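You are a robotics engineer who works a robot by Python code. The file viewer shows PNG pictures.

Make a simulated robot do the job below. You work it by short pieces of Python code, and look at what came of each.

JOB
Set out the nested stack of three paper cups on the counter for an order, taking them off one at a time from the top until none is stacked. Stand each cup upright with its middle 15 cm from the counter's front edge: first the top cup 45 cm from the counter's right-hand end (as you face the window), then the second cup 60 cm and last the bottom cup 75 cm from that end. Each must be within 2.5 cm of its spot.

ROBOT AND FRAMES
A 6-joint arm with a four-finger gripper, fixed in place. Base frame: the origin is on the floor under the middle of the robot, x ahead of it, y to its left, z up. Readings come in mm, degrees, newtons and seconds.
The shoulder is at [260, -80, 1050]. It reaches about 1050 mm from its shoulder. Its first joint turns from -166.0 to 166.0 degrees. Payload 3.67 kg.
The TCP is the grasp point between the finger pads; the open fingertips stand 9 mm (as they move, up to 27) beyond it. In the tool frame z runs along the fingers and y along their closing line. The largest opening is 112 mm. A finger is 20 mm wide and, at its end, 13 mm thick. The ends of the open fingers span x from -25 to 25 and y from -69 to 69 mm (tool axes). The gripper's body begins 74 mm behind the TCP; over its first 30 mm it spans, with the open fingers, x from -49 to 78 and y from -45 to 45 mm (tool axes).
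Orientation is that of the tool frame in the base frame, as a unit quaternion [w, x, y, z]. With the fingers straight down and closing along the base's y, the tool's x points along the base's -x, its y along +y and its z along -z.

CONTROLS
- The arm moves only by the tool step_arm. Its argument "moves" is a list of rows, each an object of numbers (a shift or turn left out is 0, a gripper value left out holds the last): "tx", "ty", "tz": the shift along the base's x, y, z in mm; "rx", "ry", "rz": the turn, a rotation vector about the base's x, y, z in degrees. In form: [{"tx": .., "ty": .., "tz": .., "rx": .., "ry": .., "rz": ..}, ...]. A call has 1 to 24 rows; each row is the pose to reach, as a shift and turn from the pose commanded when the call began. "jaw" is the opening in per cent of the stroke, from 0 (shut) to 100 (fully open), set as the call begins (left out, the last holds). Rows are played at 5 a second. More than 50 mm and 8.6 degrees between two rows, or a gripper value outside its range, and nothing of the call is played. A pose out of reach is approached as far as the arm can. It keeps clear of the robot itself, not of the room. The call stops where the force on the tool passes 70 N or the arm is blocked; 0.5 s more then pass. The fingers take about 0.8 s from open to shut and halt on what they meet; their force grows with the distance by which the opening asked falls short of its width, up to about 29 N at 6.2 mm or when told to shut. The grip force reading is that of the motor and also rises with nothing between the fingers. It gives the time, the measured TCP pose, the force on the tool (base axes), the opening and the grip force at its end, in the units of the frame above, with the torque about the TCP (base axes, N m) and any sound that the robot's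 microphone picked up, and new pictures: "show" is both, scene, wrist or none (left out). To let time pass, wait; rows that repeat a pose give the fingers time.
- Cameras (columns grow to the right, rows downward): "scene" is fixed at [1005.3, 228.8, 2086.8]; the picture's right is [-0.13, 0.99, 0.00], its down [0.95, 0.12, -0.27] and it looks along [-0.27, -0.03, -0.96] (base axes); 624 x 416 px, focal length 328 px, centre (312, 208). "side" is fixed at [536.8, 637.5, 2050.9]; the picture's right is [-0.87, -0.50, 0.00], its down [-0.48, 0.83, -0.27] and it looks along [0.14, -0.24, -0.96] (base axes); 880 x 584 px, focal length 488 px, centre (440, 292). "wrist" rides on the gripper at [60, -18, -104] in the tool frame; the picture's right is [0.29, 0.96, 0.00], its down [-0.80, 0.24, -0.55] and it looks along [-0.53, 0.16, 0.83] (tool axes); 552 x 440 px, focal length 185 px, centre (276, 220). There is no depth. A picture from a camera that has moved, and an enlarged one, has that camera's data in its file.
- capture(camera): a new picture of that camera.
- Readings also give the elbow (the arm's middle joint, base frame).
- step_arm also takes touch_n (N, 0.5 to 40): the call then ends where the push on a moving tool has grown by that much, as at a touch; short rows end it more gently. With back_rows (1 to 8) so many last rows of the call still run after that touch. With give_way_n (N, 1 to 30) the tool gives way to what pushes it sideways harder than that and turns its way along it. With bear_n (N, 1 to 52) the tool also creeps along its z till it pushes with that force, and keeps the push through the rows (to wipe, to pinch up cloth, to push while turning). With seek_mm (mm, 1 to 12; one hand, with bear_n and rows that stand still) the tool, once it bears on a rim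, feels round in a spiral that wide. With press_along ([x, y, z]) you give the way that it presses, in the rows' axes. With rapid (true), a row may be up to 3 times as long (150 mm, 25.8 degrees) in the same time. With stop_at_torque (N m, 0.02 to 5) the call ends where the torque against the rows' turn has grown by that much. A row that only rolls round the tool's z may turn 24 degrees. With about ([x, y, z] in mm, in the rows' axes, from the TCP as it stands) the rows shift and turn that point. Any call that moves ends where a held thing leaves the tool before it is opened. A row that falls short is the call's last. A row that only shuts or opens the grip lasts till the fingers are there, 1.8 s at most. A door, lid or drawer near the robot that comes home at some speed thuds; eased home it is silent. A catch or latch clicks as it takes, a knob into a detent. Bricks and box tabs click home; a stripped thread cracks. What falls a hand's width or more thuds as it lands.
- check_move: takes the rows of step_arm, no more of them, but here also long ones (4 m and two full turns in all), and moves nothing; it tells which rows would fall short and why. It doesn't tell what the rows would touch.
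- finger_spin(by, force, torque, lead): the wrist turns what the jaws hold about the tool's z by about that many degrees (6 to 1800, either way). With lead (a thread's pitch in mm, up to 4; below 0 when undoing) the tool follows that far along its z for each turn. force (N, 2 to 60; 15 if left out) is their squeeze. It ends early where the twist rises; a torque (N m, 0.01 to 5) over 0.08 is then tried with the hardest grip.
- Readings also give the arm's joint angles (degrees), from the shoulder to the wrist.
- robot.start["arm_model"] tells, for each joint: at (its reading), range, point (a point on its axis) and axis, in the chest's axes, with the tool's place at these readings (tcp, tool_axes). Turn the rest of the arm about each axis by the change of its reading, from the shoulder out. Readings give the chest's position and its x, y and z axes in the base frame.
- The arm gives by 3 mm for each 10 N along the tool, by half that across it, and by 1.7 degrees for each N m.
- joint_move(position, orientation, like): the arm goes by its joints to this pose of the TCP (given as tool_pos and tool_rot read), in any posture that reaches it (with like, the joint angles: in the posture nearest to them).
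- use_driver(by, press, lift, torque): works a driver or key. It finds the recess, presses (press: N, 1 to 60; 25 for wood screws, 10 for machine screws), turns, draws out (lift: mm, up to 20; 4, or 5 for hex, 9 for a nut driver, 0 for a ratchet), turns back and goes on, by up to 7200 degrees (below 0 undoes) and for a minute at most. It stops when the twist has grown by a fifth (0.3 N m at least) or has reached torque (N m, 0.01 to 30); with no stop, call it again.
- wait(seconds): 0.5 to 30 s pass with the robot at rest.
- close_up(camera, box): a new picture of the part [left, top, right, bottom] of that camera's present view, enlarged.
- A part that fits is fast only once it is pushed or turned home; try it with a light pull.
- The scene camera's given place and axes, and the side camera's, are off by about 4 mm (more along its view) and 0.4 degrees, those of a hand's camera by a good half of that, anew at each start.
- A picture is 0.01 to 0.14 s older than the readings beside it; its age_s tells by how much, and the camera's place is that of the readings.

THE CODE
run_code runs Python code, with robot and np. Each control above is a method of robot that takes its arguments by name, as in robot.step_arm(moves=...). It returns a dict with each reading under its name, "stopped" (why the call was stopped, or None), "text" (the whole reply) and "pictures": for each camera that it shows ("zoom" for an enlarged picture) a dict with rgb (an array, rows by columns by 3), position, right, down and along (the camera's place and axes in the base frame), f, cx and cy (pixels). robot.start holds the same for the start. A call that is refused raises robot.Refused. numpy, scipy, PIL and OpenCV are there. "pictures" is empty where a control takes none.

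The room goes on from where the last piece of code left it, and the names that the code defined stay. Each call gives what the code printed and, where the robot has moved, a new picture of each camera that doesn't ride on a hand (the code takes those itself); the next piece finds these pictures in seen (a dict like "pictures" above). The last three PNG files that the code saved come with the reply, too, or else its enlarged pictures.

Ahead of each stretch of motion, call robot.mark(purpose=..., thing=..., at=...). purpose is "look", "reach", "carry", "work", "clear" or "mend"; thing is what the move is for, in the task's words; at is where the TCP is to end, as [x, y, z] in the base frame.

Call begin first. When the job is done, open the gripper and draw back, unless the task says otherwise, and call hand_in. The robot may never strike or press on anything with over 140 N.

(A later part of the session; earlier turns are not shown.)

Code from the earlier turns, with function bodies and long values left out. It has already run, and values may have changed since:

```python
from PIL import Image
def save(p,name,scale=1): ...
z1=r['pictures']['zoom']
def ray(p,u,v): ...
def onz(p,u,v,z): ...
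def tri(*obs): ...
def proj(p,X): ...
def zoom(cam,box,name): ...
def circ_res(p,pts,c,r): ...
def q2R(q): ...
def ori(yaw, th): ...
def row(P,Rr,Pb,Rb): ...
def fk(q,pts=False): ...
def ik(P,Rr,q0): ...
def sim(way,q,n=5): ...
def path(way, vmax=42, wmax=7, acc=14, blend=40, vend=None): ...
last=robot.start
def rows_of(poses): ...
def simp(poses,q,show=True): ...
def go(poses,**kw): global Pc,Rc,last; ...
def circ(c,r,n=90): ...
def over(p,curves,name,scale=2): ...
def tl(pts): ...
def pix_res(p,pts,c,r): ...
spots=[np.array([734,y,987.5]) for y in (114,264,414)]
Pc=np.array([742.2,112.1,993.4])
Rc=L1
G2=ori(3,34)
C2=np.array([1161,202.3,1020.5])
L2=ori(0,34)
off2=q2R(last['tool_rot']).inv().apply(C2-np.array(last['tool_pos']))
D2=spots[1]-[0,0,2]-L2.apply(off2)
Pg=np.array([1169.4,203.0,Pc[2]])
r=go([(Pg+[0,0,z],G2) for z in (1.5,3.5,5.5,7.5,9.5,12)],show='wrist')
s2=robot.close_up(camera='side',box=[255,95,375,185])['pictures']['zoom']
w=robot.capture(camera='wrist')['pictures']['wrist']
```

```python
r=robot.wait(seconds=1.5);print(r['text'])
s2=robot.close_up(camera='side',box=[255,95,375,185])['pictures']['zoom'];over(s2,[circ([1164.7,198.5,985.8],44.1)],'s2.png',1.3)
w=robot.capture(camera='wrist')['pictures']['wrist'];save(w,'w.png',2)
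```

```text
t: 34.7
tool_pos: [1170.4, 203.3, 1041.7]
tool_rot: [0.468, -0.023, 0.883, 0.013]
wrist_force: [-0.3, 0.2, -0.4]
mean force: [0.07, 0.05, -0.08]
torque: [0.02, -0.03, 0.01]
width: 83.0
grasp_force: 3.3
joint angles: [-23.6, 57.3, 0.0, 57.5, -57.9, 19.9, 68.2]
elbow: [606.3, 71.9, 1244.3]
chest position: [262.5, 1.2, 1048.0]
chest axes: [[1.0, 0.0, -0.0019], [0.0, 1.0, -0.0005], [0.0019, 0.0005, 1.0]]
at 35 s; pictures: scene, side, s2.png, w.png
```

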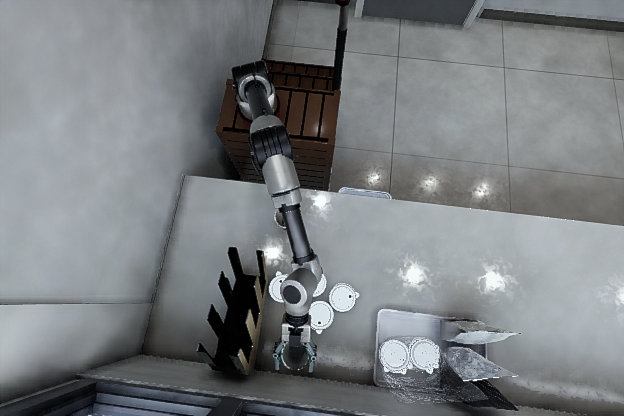

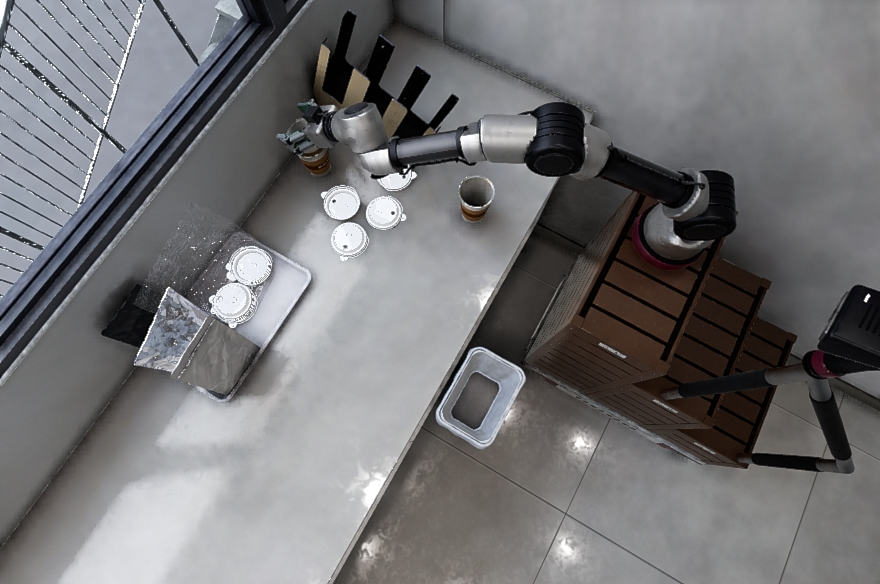

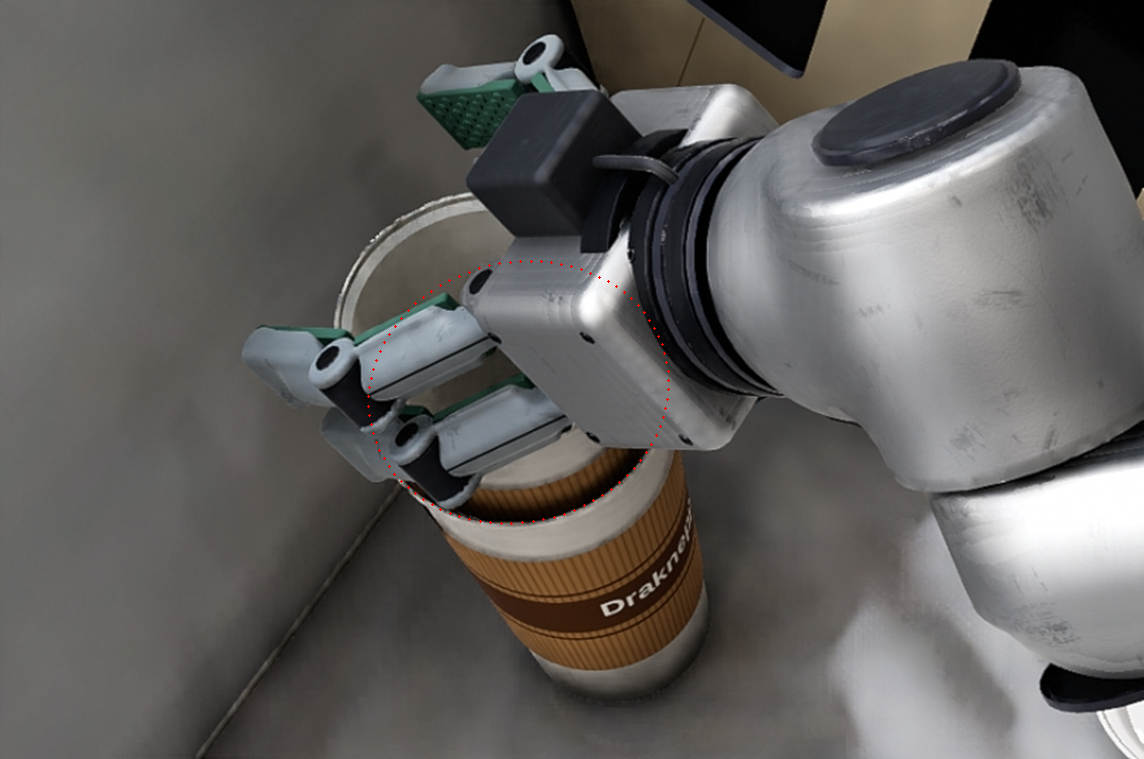

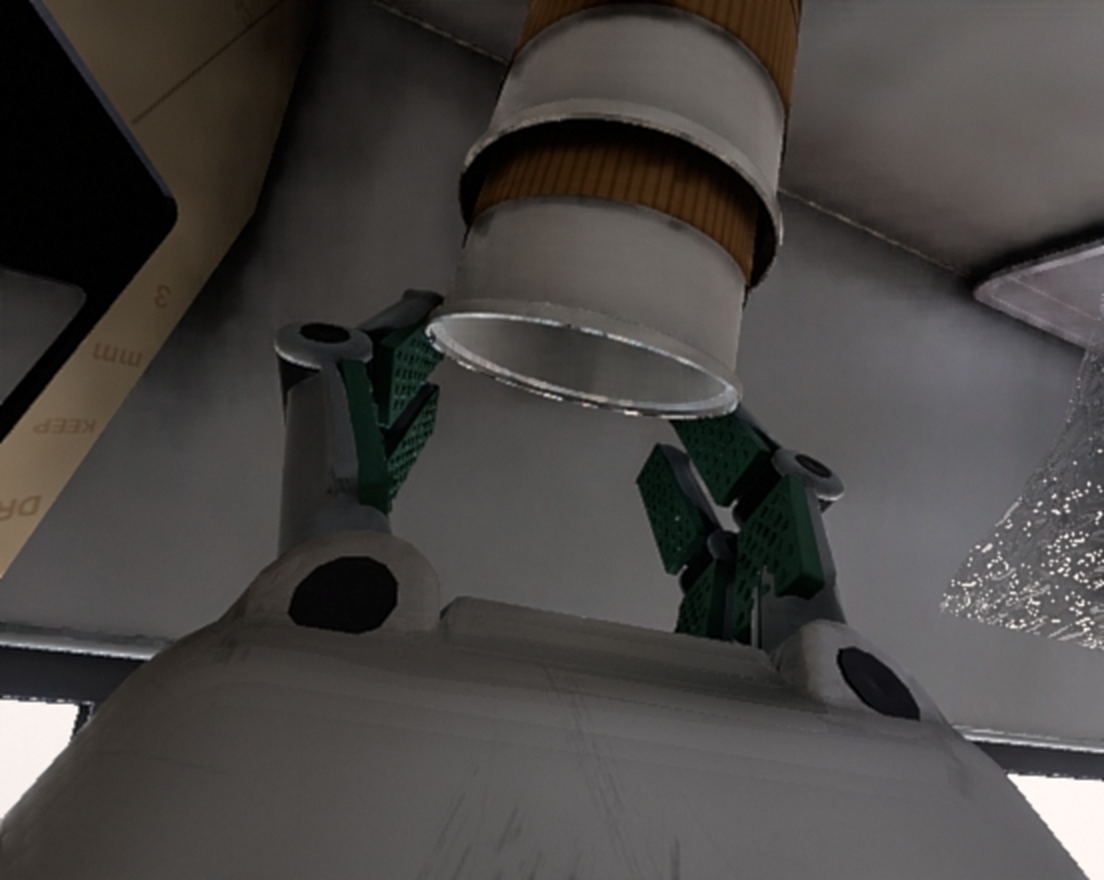

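```python
c1=robot.close_up(camera='side',box=[420,160,540,240])['pictures']['zoom']
over(c1,[circ([736,111,984.5],44.1)],'c1.png',1.5)
s1=robot.close_up(camera='scene',box=[250,310,340,385])['pictures']['zoom'];over(s1,[circ([1164.7,198.5,1019.8],44.1)],'s1.png',2)
```

```text
at 35 s; pictures: c1.png, s1.png
```

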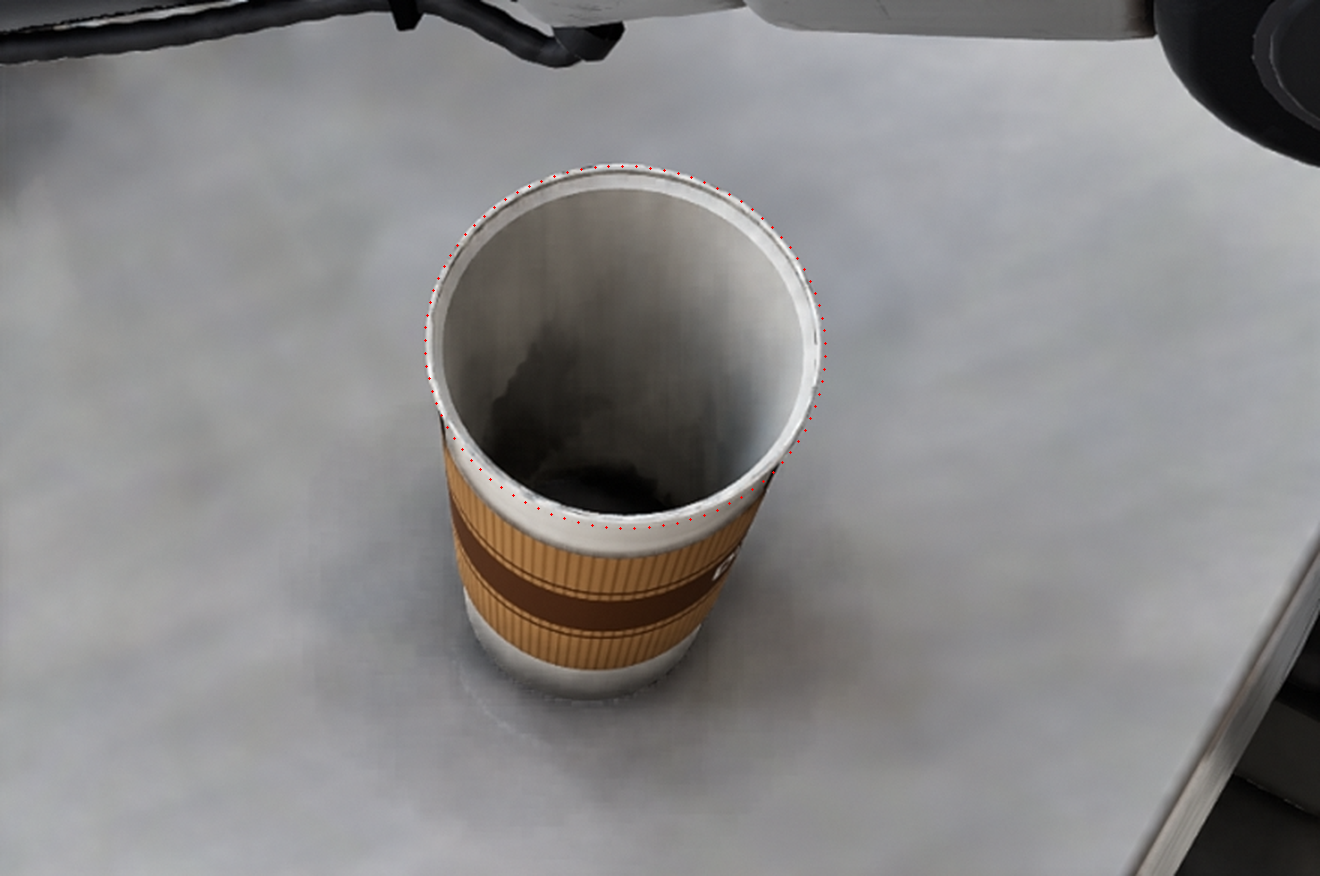

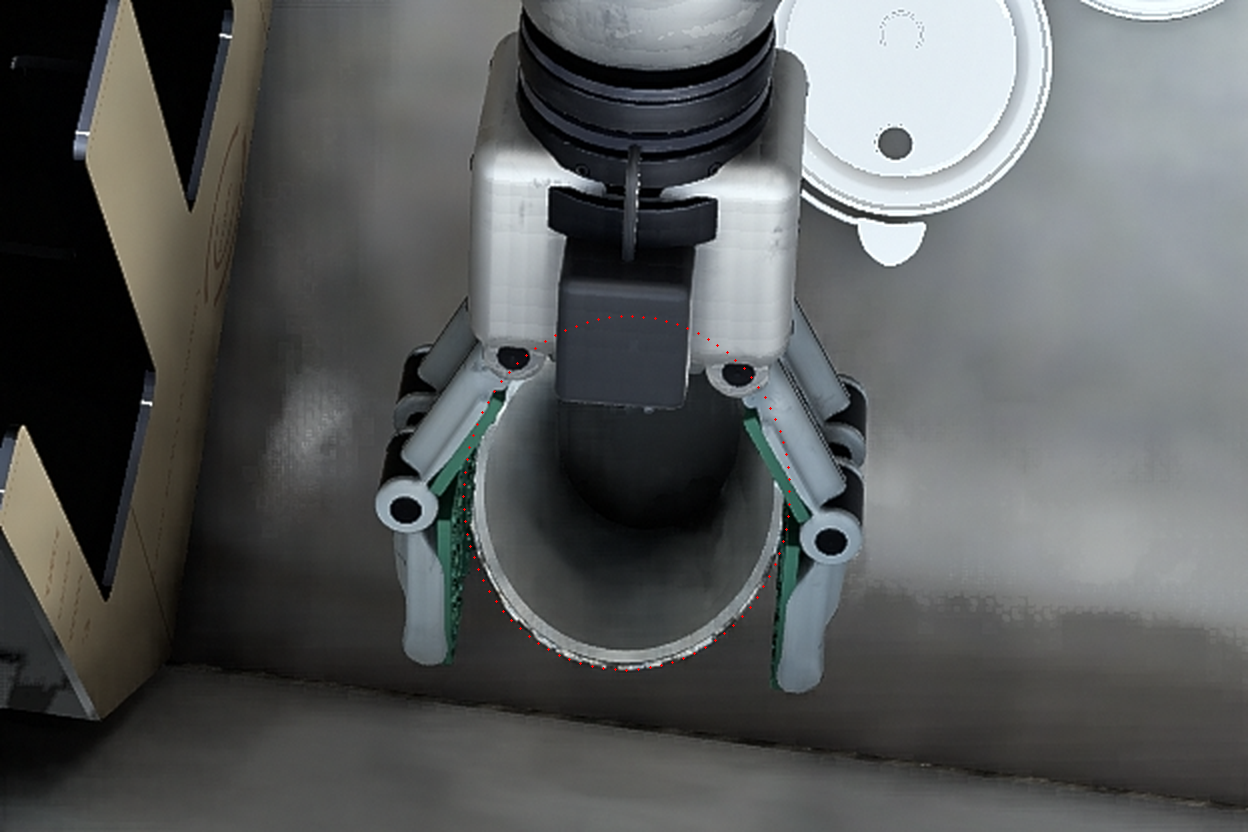

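```python
import cv2
def rect(p,c,half=55,n=660):
    g=np.linspace(-half,half,n);X,Y=np.meshgrid(g,g)
    W=np.stack([c[0]+Y,c[1]+X,np.full_like(X,c[2])],-1);uv=proj(p,W).astype(np.float32)
    im=cv2.remap(np.ascontiguousarray(np.asarray(p['rgb']).astype(np.uint8)),uv[...,0]-.5,uv[...,1]-.5,cv2.INTER_CUBIC)
    for a in np.radians(np.arange(0,360,4)):
        cv2.circle(im,(int(round(n/2+44*np.cos(a)*n/2/half)),int(round(n/2+44*np.sin(a)*n/2/half))),1,(255,0,0),-1)
    return im
Image.fromarray(np.hstack([rect(c1,[736,110.5,984.5]),rect(z1,[1163.7,197.2,1054.3])])).save('r.png')
```

```text
at 35 s; pictures: r.png
```

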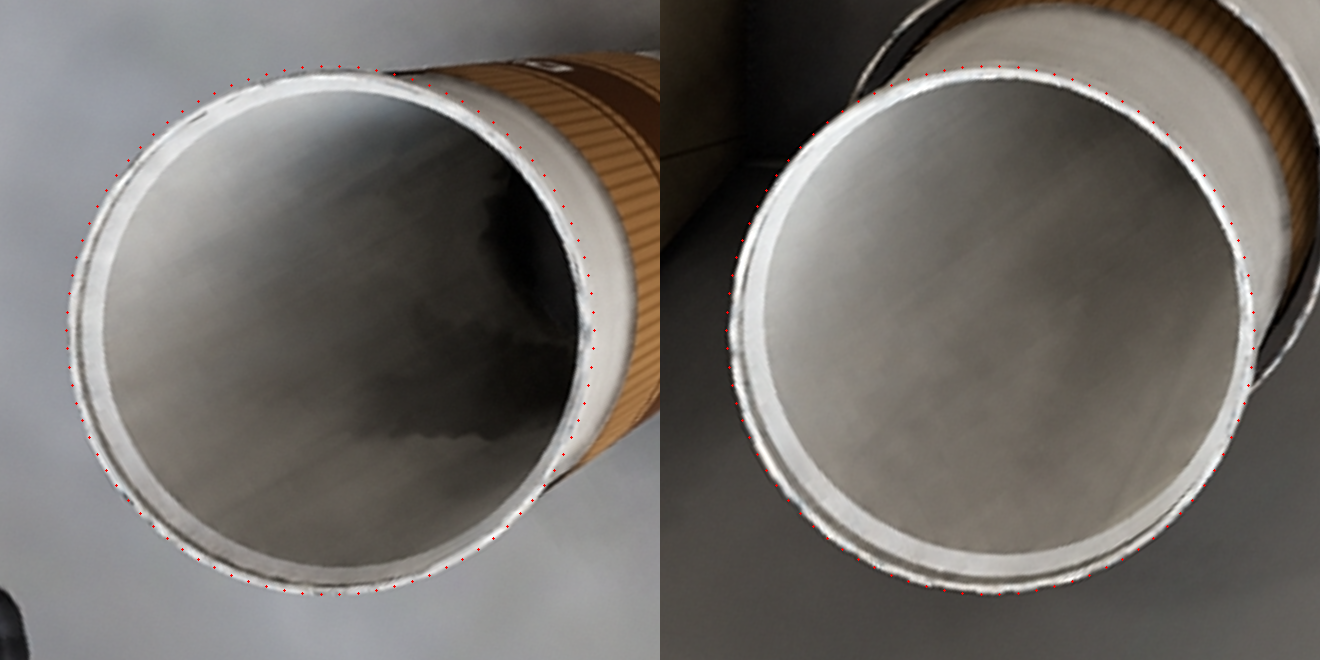

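```python
tgt=np.array([1169.6,202.6,1025.8])
robot.mark(purpose='mend',thing='second cup',at=[float(x) for x in tgt])
r=go([(Pc,Rc),(Pc*.8+tgt*.2,G2),(Pc*.3+tgt*.7,G2),(tgt,G2)],jaw=90/1.12,show='wrist');save(r['pictures']['wrist'],'w0.png',2)
r=go([(Pc,Rc)],jaw=77.5/1.12,show='wrist');save(r['pictures']['wrist'],'w.png',2)
s1=robot.close_up(camera='scene',box=[250,310,340,385])['pictures']['zoom'];over(s1,[circ([1164.7,198.5,1019.8],44.1)],'s1.png',2)
```

```text
t: 36.5
tool_pos: [1170.7, 202.5, 1025.9]
tool_rot: [0.467, -0.025, 0.884, 0.015]
wrist_force: [0.6, -0.3, -0.2]
torque: [0.01, 0.01, 0.01]
width: 89.7
grasp_force: 0.0
joint angles: [-23.2, 58.0, 0.0, 58.8, -62.3, 18.7, 72.7]
elbow: [609.3, 70.0, 1240.0]
joints allow a turn about the tool's z of: [100.0, -240.0]
chest position: [262.5, 1.2, 1048.0]
chest axes: [[1.0, 0.0, -0.0019], [0.0, 1.0, -0.0004], [0.0019, 0.0004, 1.0]]
t: 37.6
tool_pos: [1168.8, 200.3, 1026.6]
tool_rot: [0.466, -0.024, 0.884, 0.014]
wrist_force: [-0.4, 0.3, 0.9]
mean force: [-0.13, 0.02, 0.63]
torque: [-0.01, 0.01, 0.01]
width: 78.3
grasp_force: 3.0
joint angles: [-23.2, 57.9, 0.0, 58.9, -61.9, 18.8, 72.3]
elbow: [609.5, 70.2, 1238.3]
joints allow a turn about the tool's z of: [100.0, -240.0]
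chest position: [262.4, 1.1, 1048.1]
chest axes: [[1.0, 0.0, -0.0019], [0.0, 1.0, -0.0004], [0.0019, 0.0004, 1.0]]
at 38 s; pictures: scene, side, w0.png, w.png, s1.png
```

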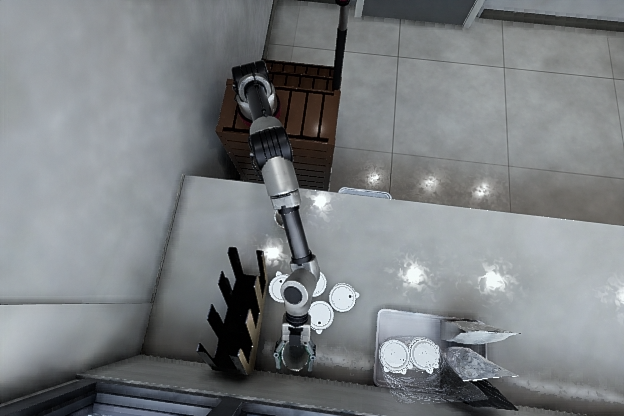

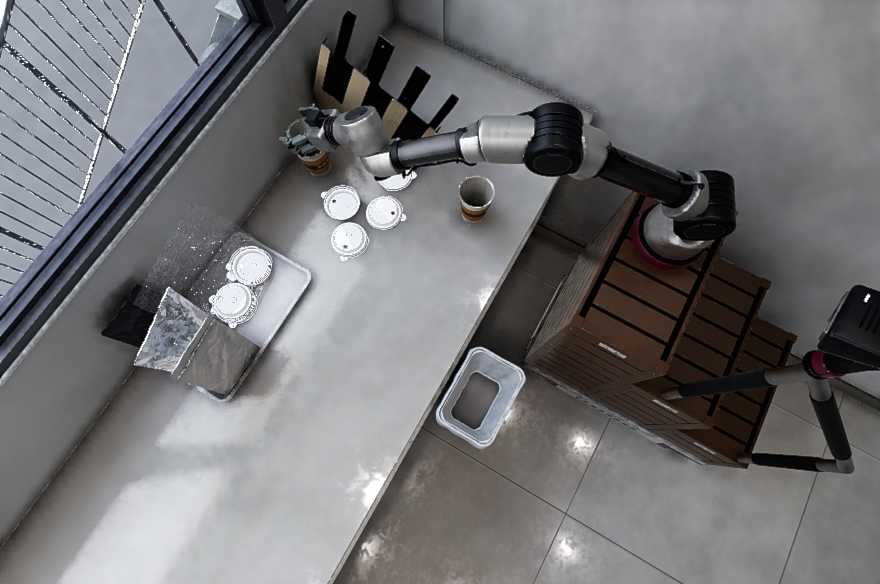

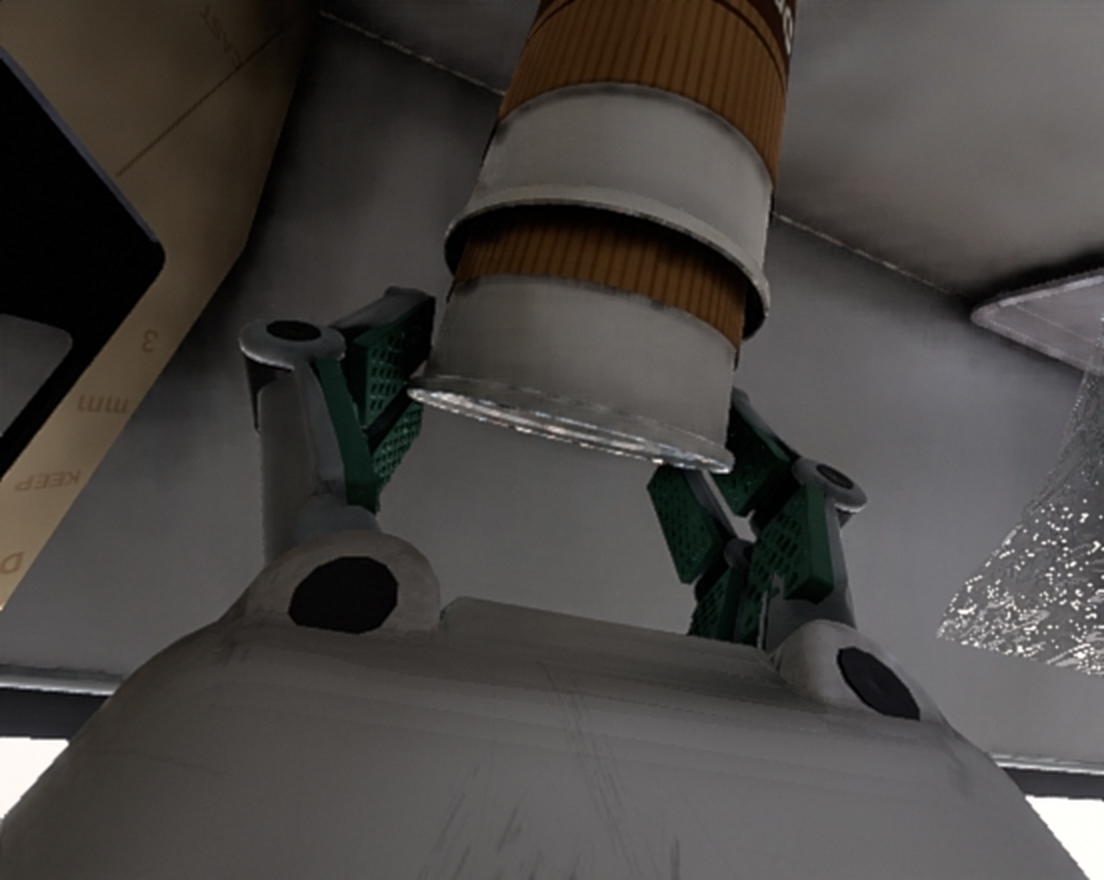

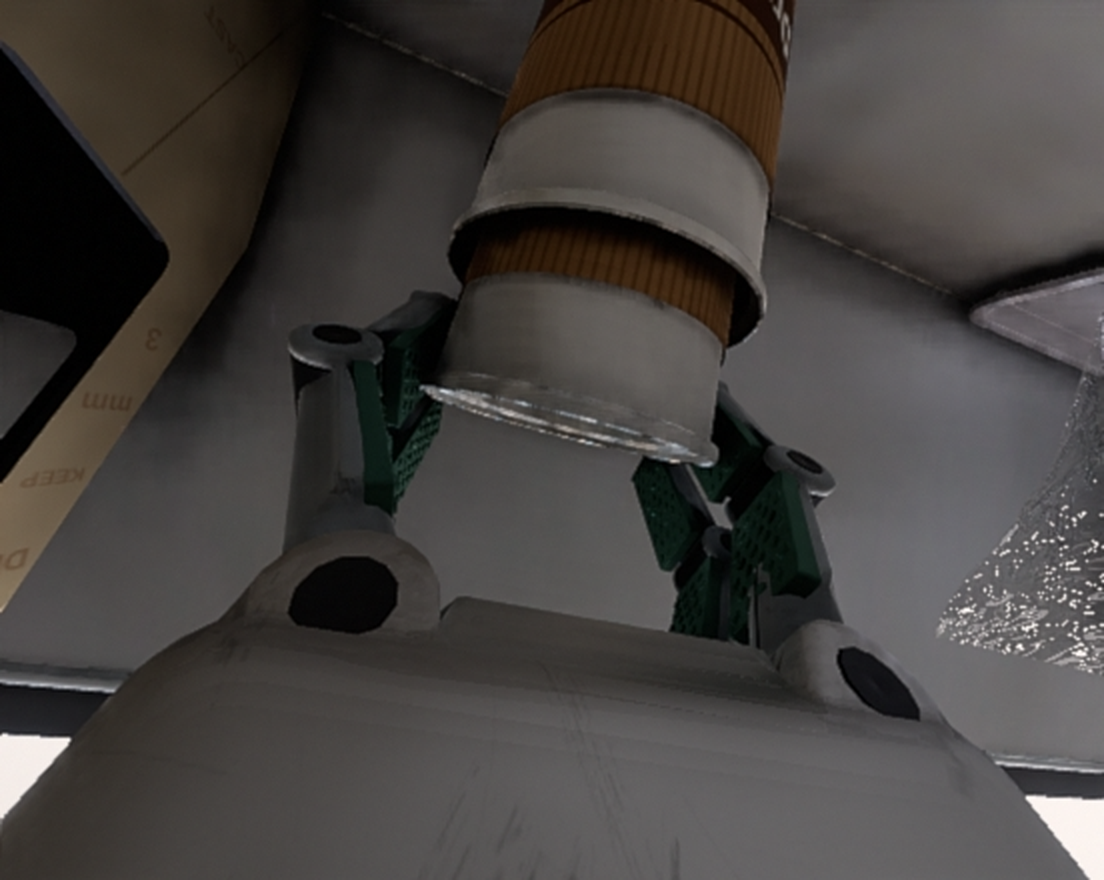

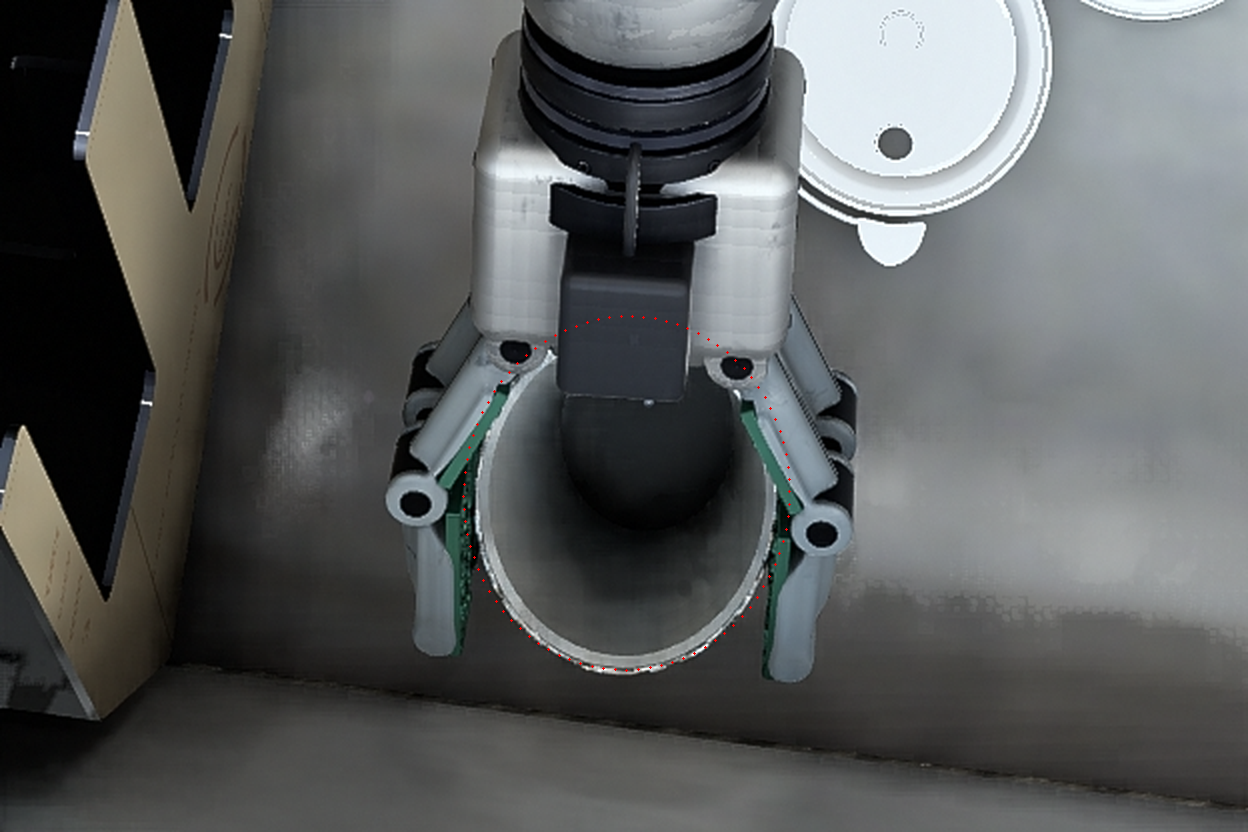

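```python
robot.mark(purpose='carry',thing='second cup',at=[float(x) for x in D2])
Pg=Pc.copy()
r=go([(Pg+[0,0,z],G2) for z in (2,7,13,19,22)],show='wrist');save(r['pictures']['wrist'],'w0.png',2)
s2=robot.close_up(camera='side',box=[255,95,375,185])['pictures']['zoom'];over(s2,[circ([1164.7,198.5,985.8],44.1)],'s2.png',1.3)
w=robot.capture(camera='wrist')['pictures']['wrist'];save(w,'w.png',2)
```

```text
t: 39.0
tool_pos: [1170.0, 200.6, 1047.3]
tool_rot: [0.467, -0.024, 0.884, 0.014]
wrist_force: [0.6, -0.4, -1.0]
torque: [-0.02, 0.0, 0.01]
width: 78.0
grasp_force: 1.6
joint angles: [-23.7, 57.2, 0.0, 56.5, -55.0, 20.7, 65.3]
elbow: [606.5, 71.0, 1246.2]
joints allow a turn about the tool's z of: [100.0, -240.0]
chest position: [262.6, 1.2, 1048.0]
chest axes: [[1.0, 0.0, -0.002], [0.0, 1.0, -0.0005], [0.002, 0.0005, 1.0]]
at 39 s; pictures: scene, side, w0.png, s2.png, w.png
```

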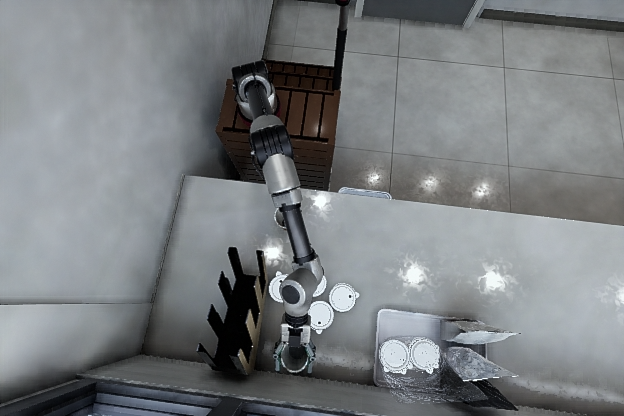

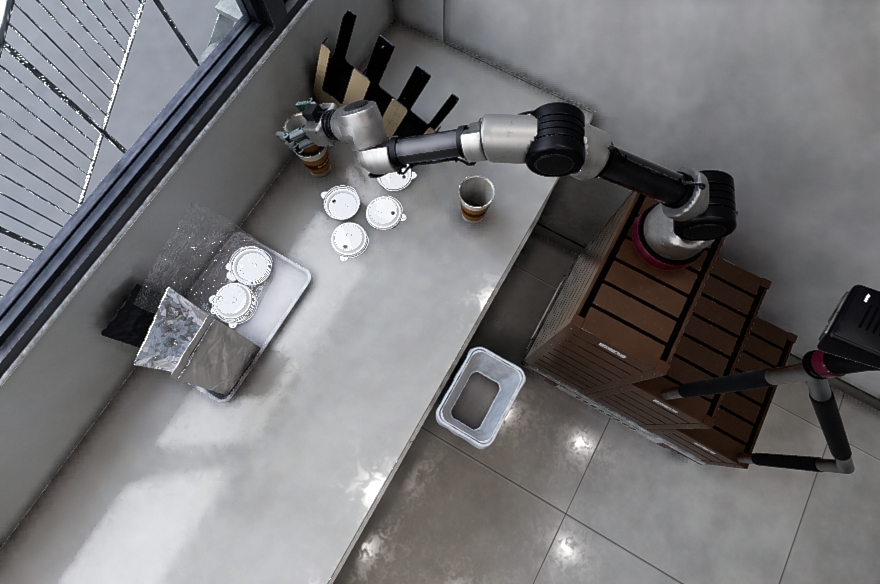

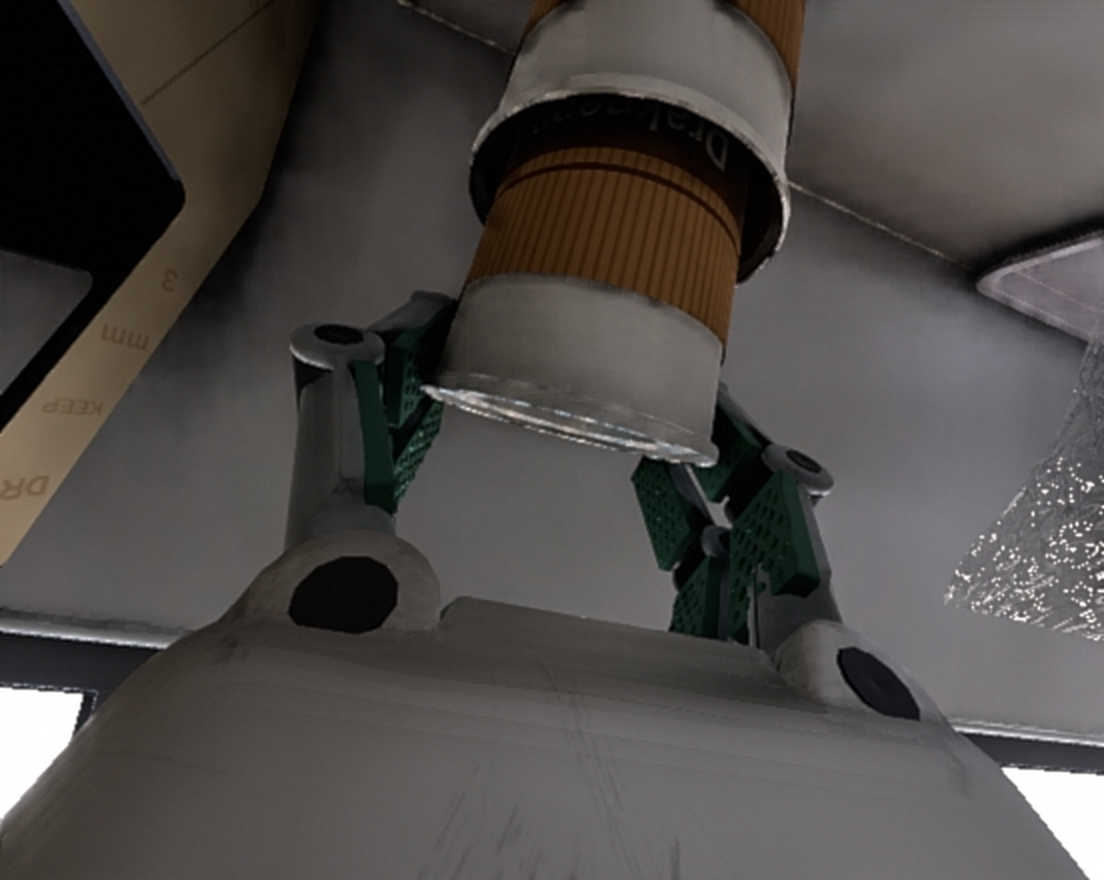

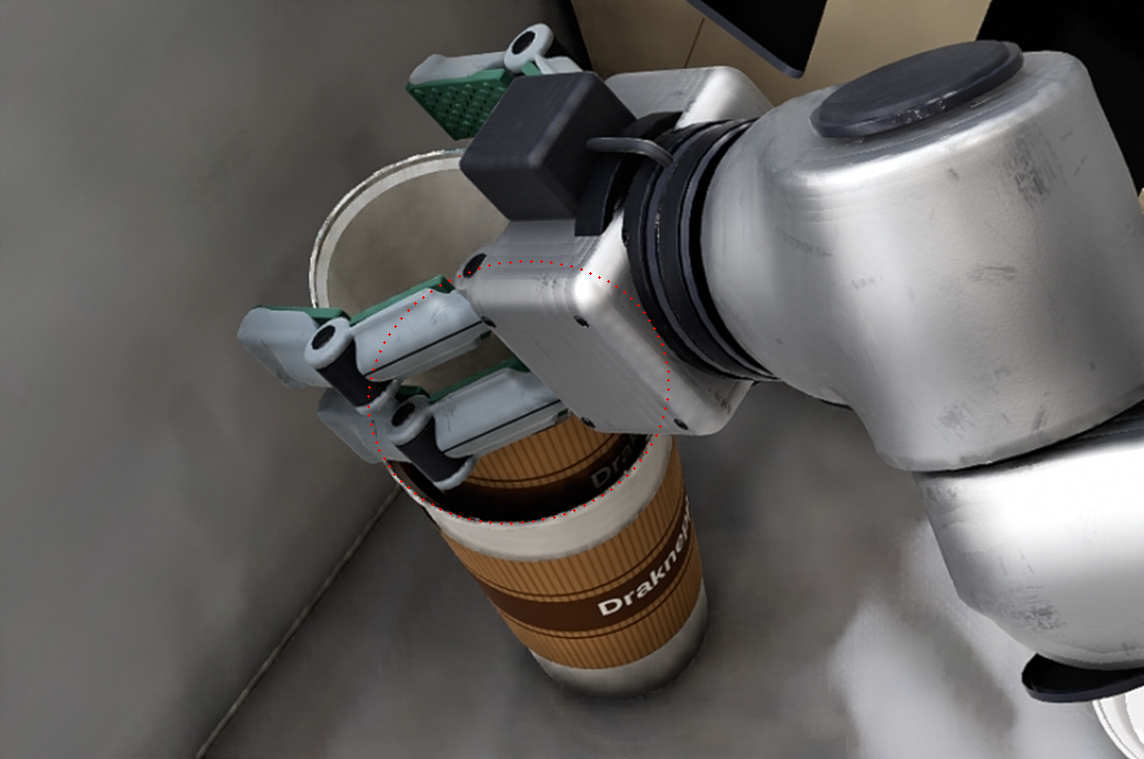

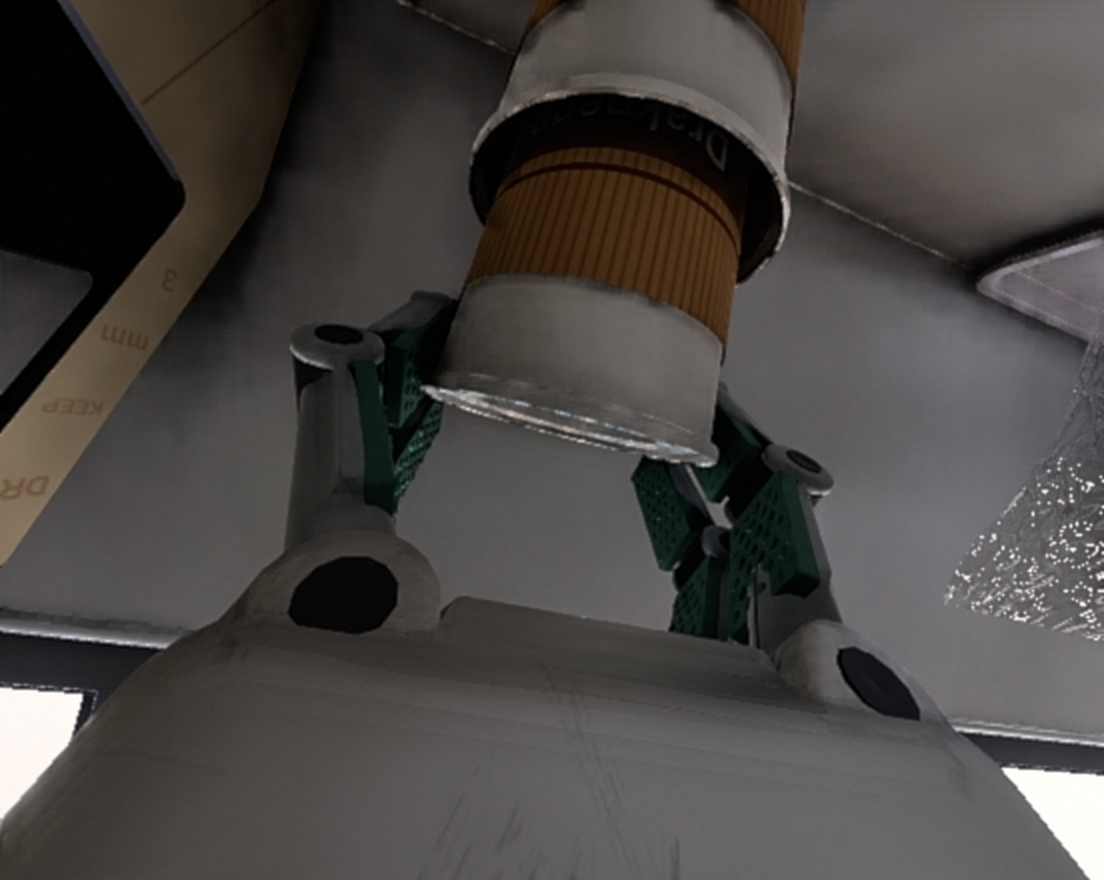

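```python
D2=np.array([742.5,264,989.5])
pn=path([(Pc,Rc),(Pg+[0,0,128],G2),([950,240,1140],ori(0,34)),(D2+[0,0,85],L2),(D2+[0,0,7],L2)],blend=[(14,40),100,(80,45)],vmax=34,acc=10)
ck=robot.check_move(moves=rows_of(pn))['text'];print(len(pn),ck)
if 'every row' in ck:
    robot.mark(purpose='carry',thing='second cup',at=[float(x) for x in D2])
    r=go(pn,show='wrist');save(r['pictures']['wrist'],'w0.png',2)
    if not r['stopped']:
        dz=r['tool_pos'][2]-(D2[2]-1.5);Pb=Pc.copy()
        r=go([(Pb-[0,0,dz*s],Rc) for s in (.4,.75,1)],touch_n=1.2,show='wrist');save(r['pictures']['wrist'],'w.png',2)
    s2=zoom('side',[380,190,530,300],'s2.png')
```

```text
22 every row is in reach
t: 43.8
tool_pos: [743.7, 262.6, 996.8]
tool_rot: [0.468, 0.0, 0.884, 0.001]
wrist_force: [0.3, -0.4, -0.5]
torque: [0.04, -0.02, 0.06]
width: 78.0
grasp_force: 1.8
joint angles: [-46.3, 21.6, 0.0, 133.4, -115.3, 41.3, 152.7]
elbow: [393.3, 60.5, 1429.1]
joints allow a turn about the tool's z of: [20.0, -320.0]
chest position: [262.0, 1.2, 1048.2]
chest axes: [[1.0, 0.0, -0.0014], [0.0, 1.0, -0.0005], [0.0014, 0.0005, 1.0]]
t: 45.3
tool_pos: [744.6, 261.1, 986.7]
tool_rot: [0.467, 0.0, 0.884, 0.001]
wrist_force: [-0.8, 0.3, 1.2]
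torque: [0.0, -0.01, 0.01]
width: 78.0
grasp_force: 2.2
joint angles: [-46.0, 22.7, 0.0, 133.6, -116.9, 41.8, 154.5]
elbow: [396.4, 63.5, 1425.9]
joints allow a turn about the tool's z of: [10.0, -320.0]
chest position: [262.0, 1.2, 1048.2]
chest axes: [[1.0, 0.0, -0.0014], [0.0, 1.0, -0.0005], [0.0014, 0.0005, 1.0]]
at 45 s; pictures: scene, side, w0.png, w.png, s2.png
```

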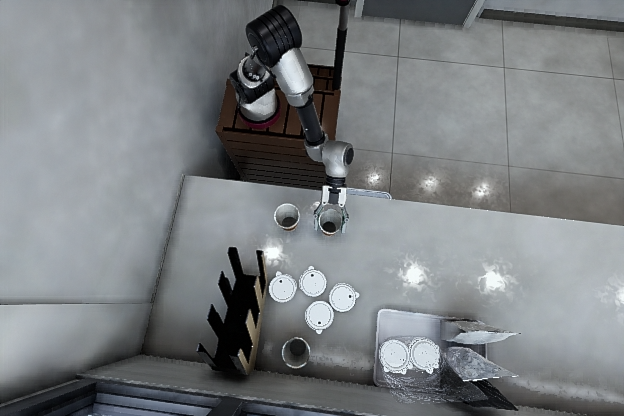

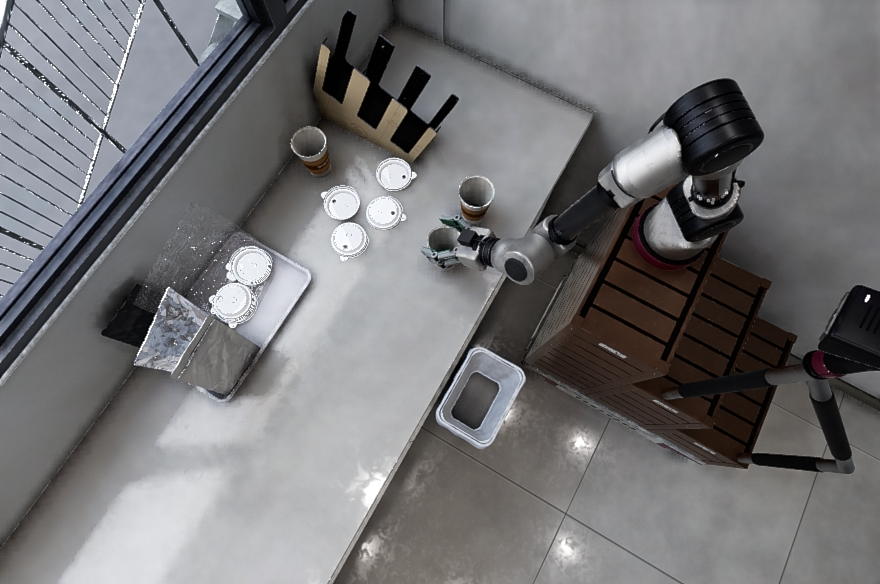

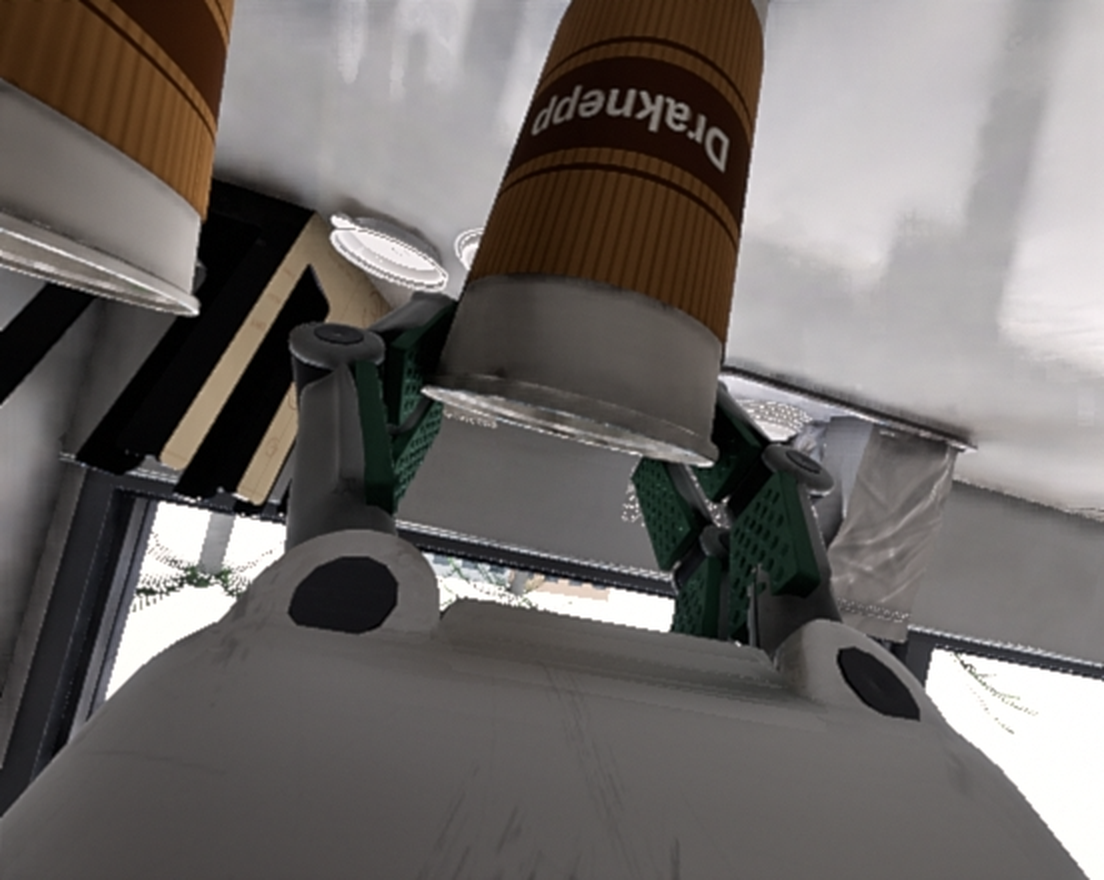

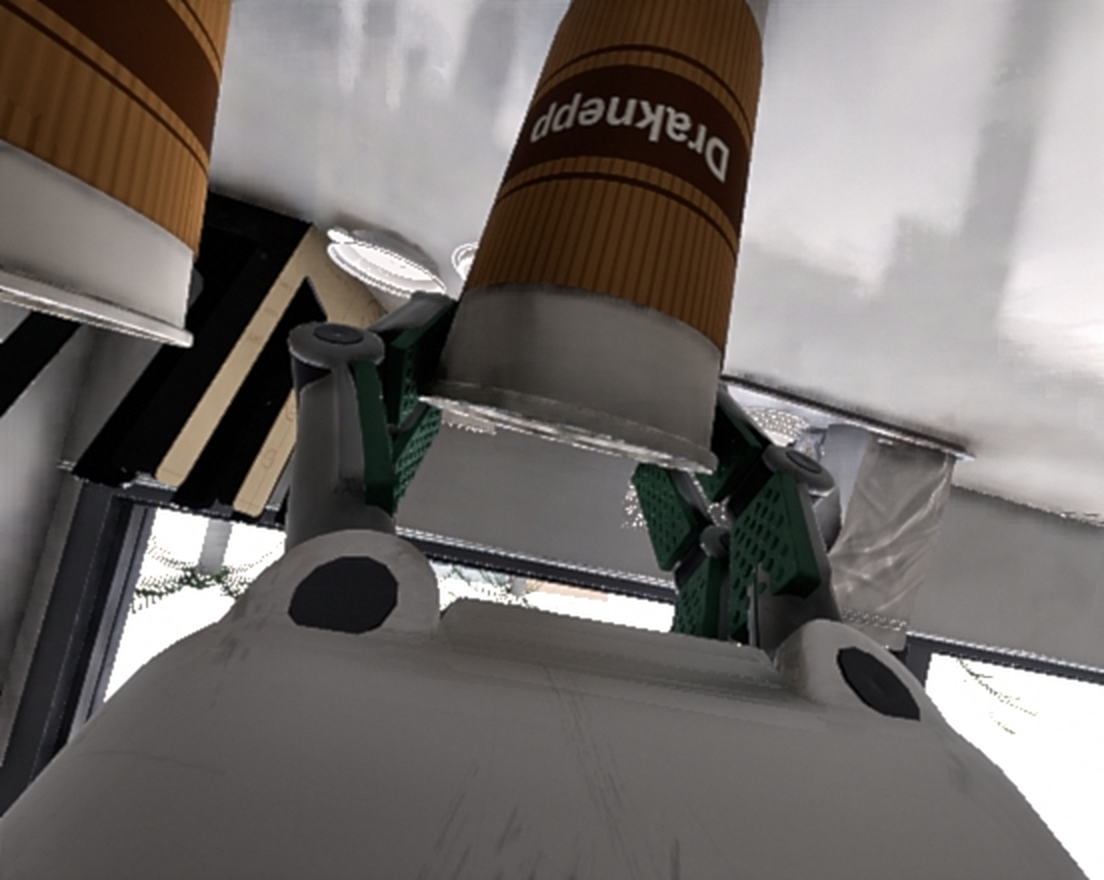

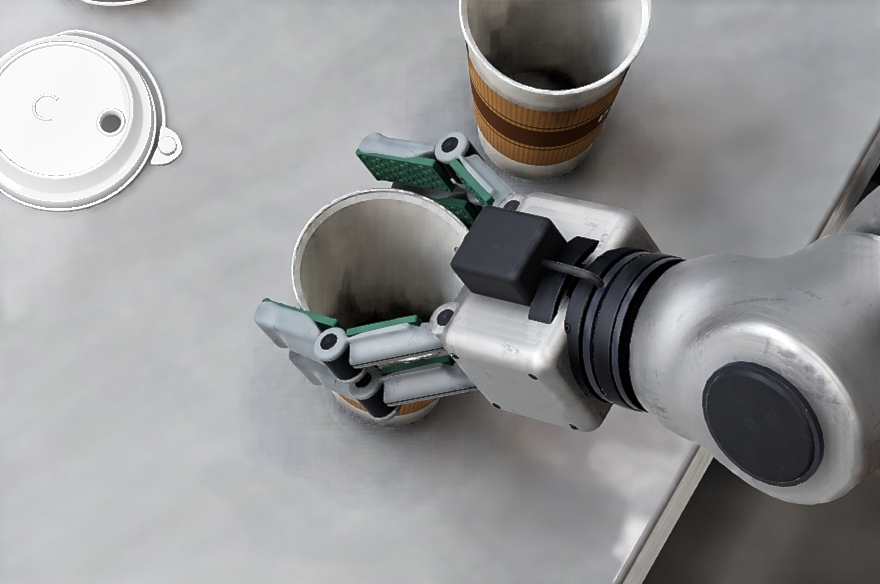

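```python
robot.mark(purpose='clear',thing='second cup',at=[float(x) for x in Pc])
r=go([(Pc,Rc)],jaw=100,show='wrist');save(r['pictures']['wrist'],'w.png',2)
s2=robot.close_up(camera='side',box=[255,95,375,185])['pictures']['zoom']
s1=robot.close_up(camera='scene',box=[255,320,335,390])['pictures']['zoom']
Image.fromarray(np.hstack([rect(s1,[1164.7,198.5,985.8]),rect(s2,[1164.7,198.5,985.8])])).save('r.png')
```

```text
t: 46.1
tool_pos: [743.0, 262.2, 985.2]
tool_rot: [0.469, -0.001, 0.883, 0.002]
wrist_force: [-0.1, -0.4, -0.4]
mean force: [-0.12, -0.03, 0.0]
torque: [-0.03, -0.02, -0.01]
width: 111.7
grasp_force: 0.0
joint angles: [-46.1, 22.8, 0.0, 133.6, -117.0, 42.0, 154.7]
elbow: [398.7, 63.6, 1425.7]
joints allow a turn about the tool's z of: [10.0, -320.0]
chest position: [262.0, 1.2, 1048.2]
chest axes: [[1.0, 0.0, -0.0014], [0.0, 1.0, -0.0005], [0.0014, 0.0005, 1.0]]
at 46 s; pictures: scene, side, w.png, r.png
```

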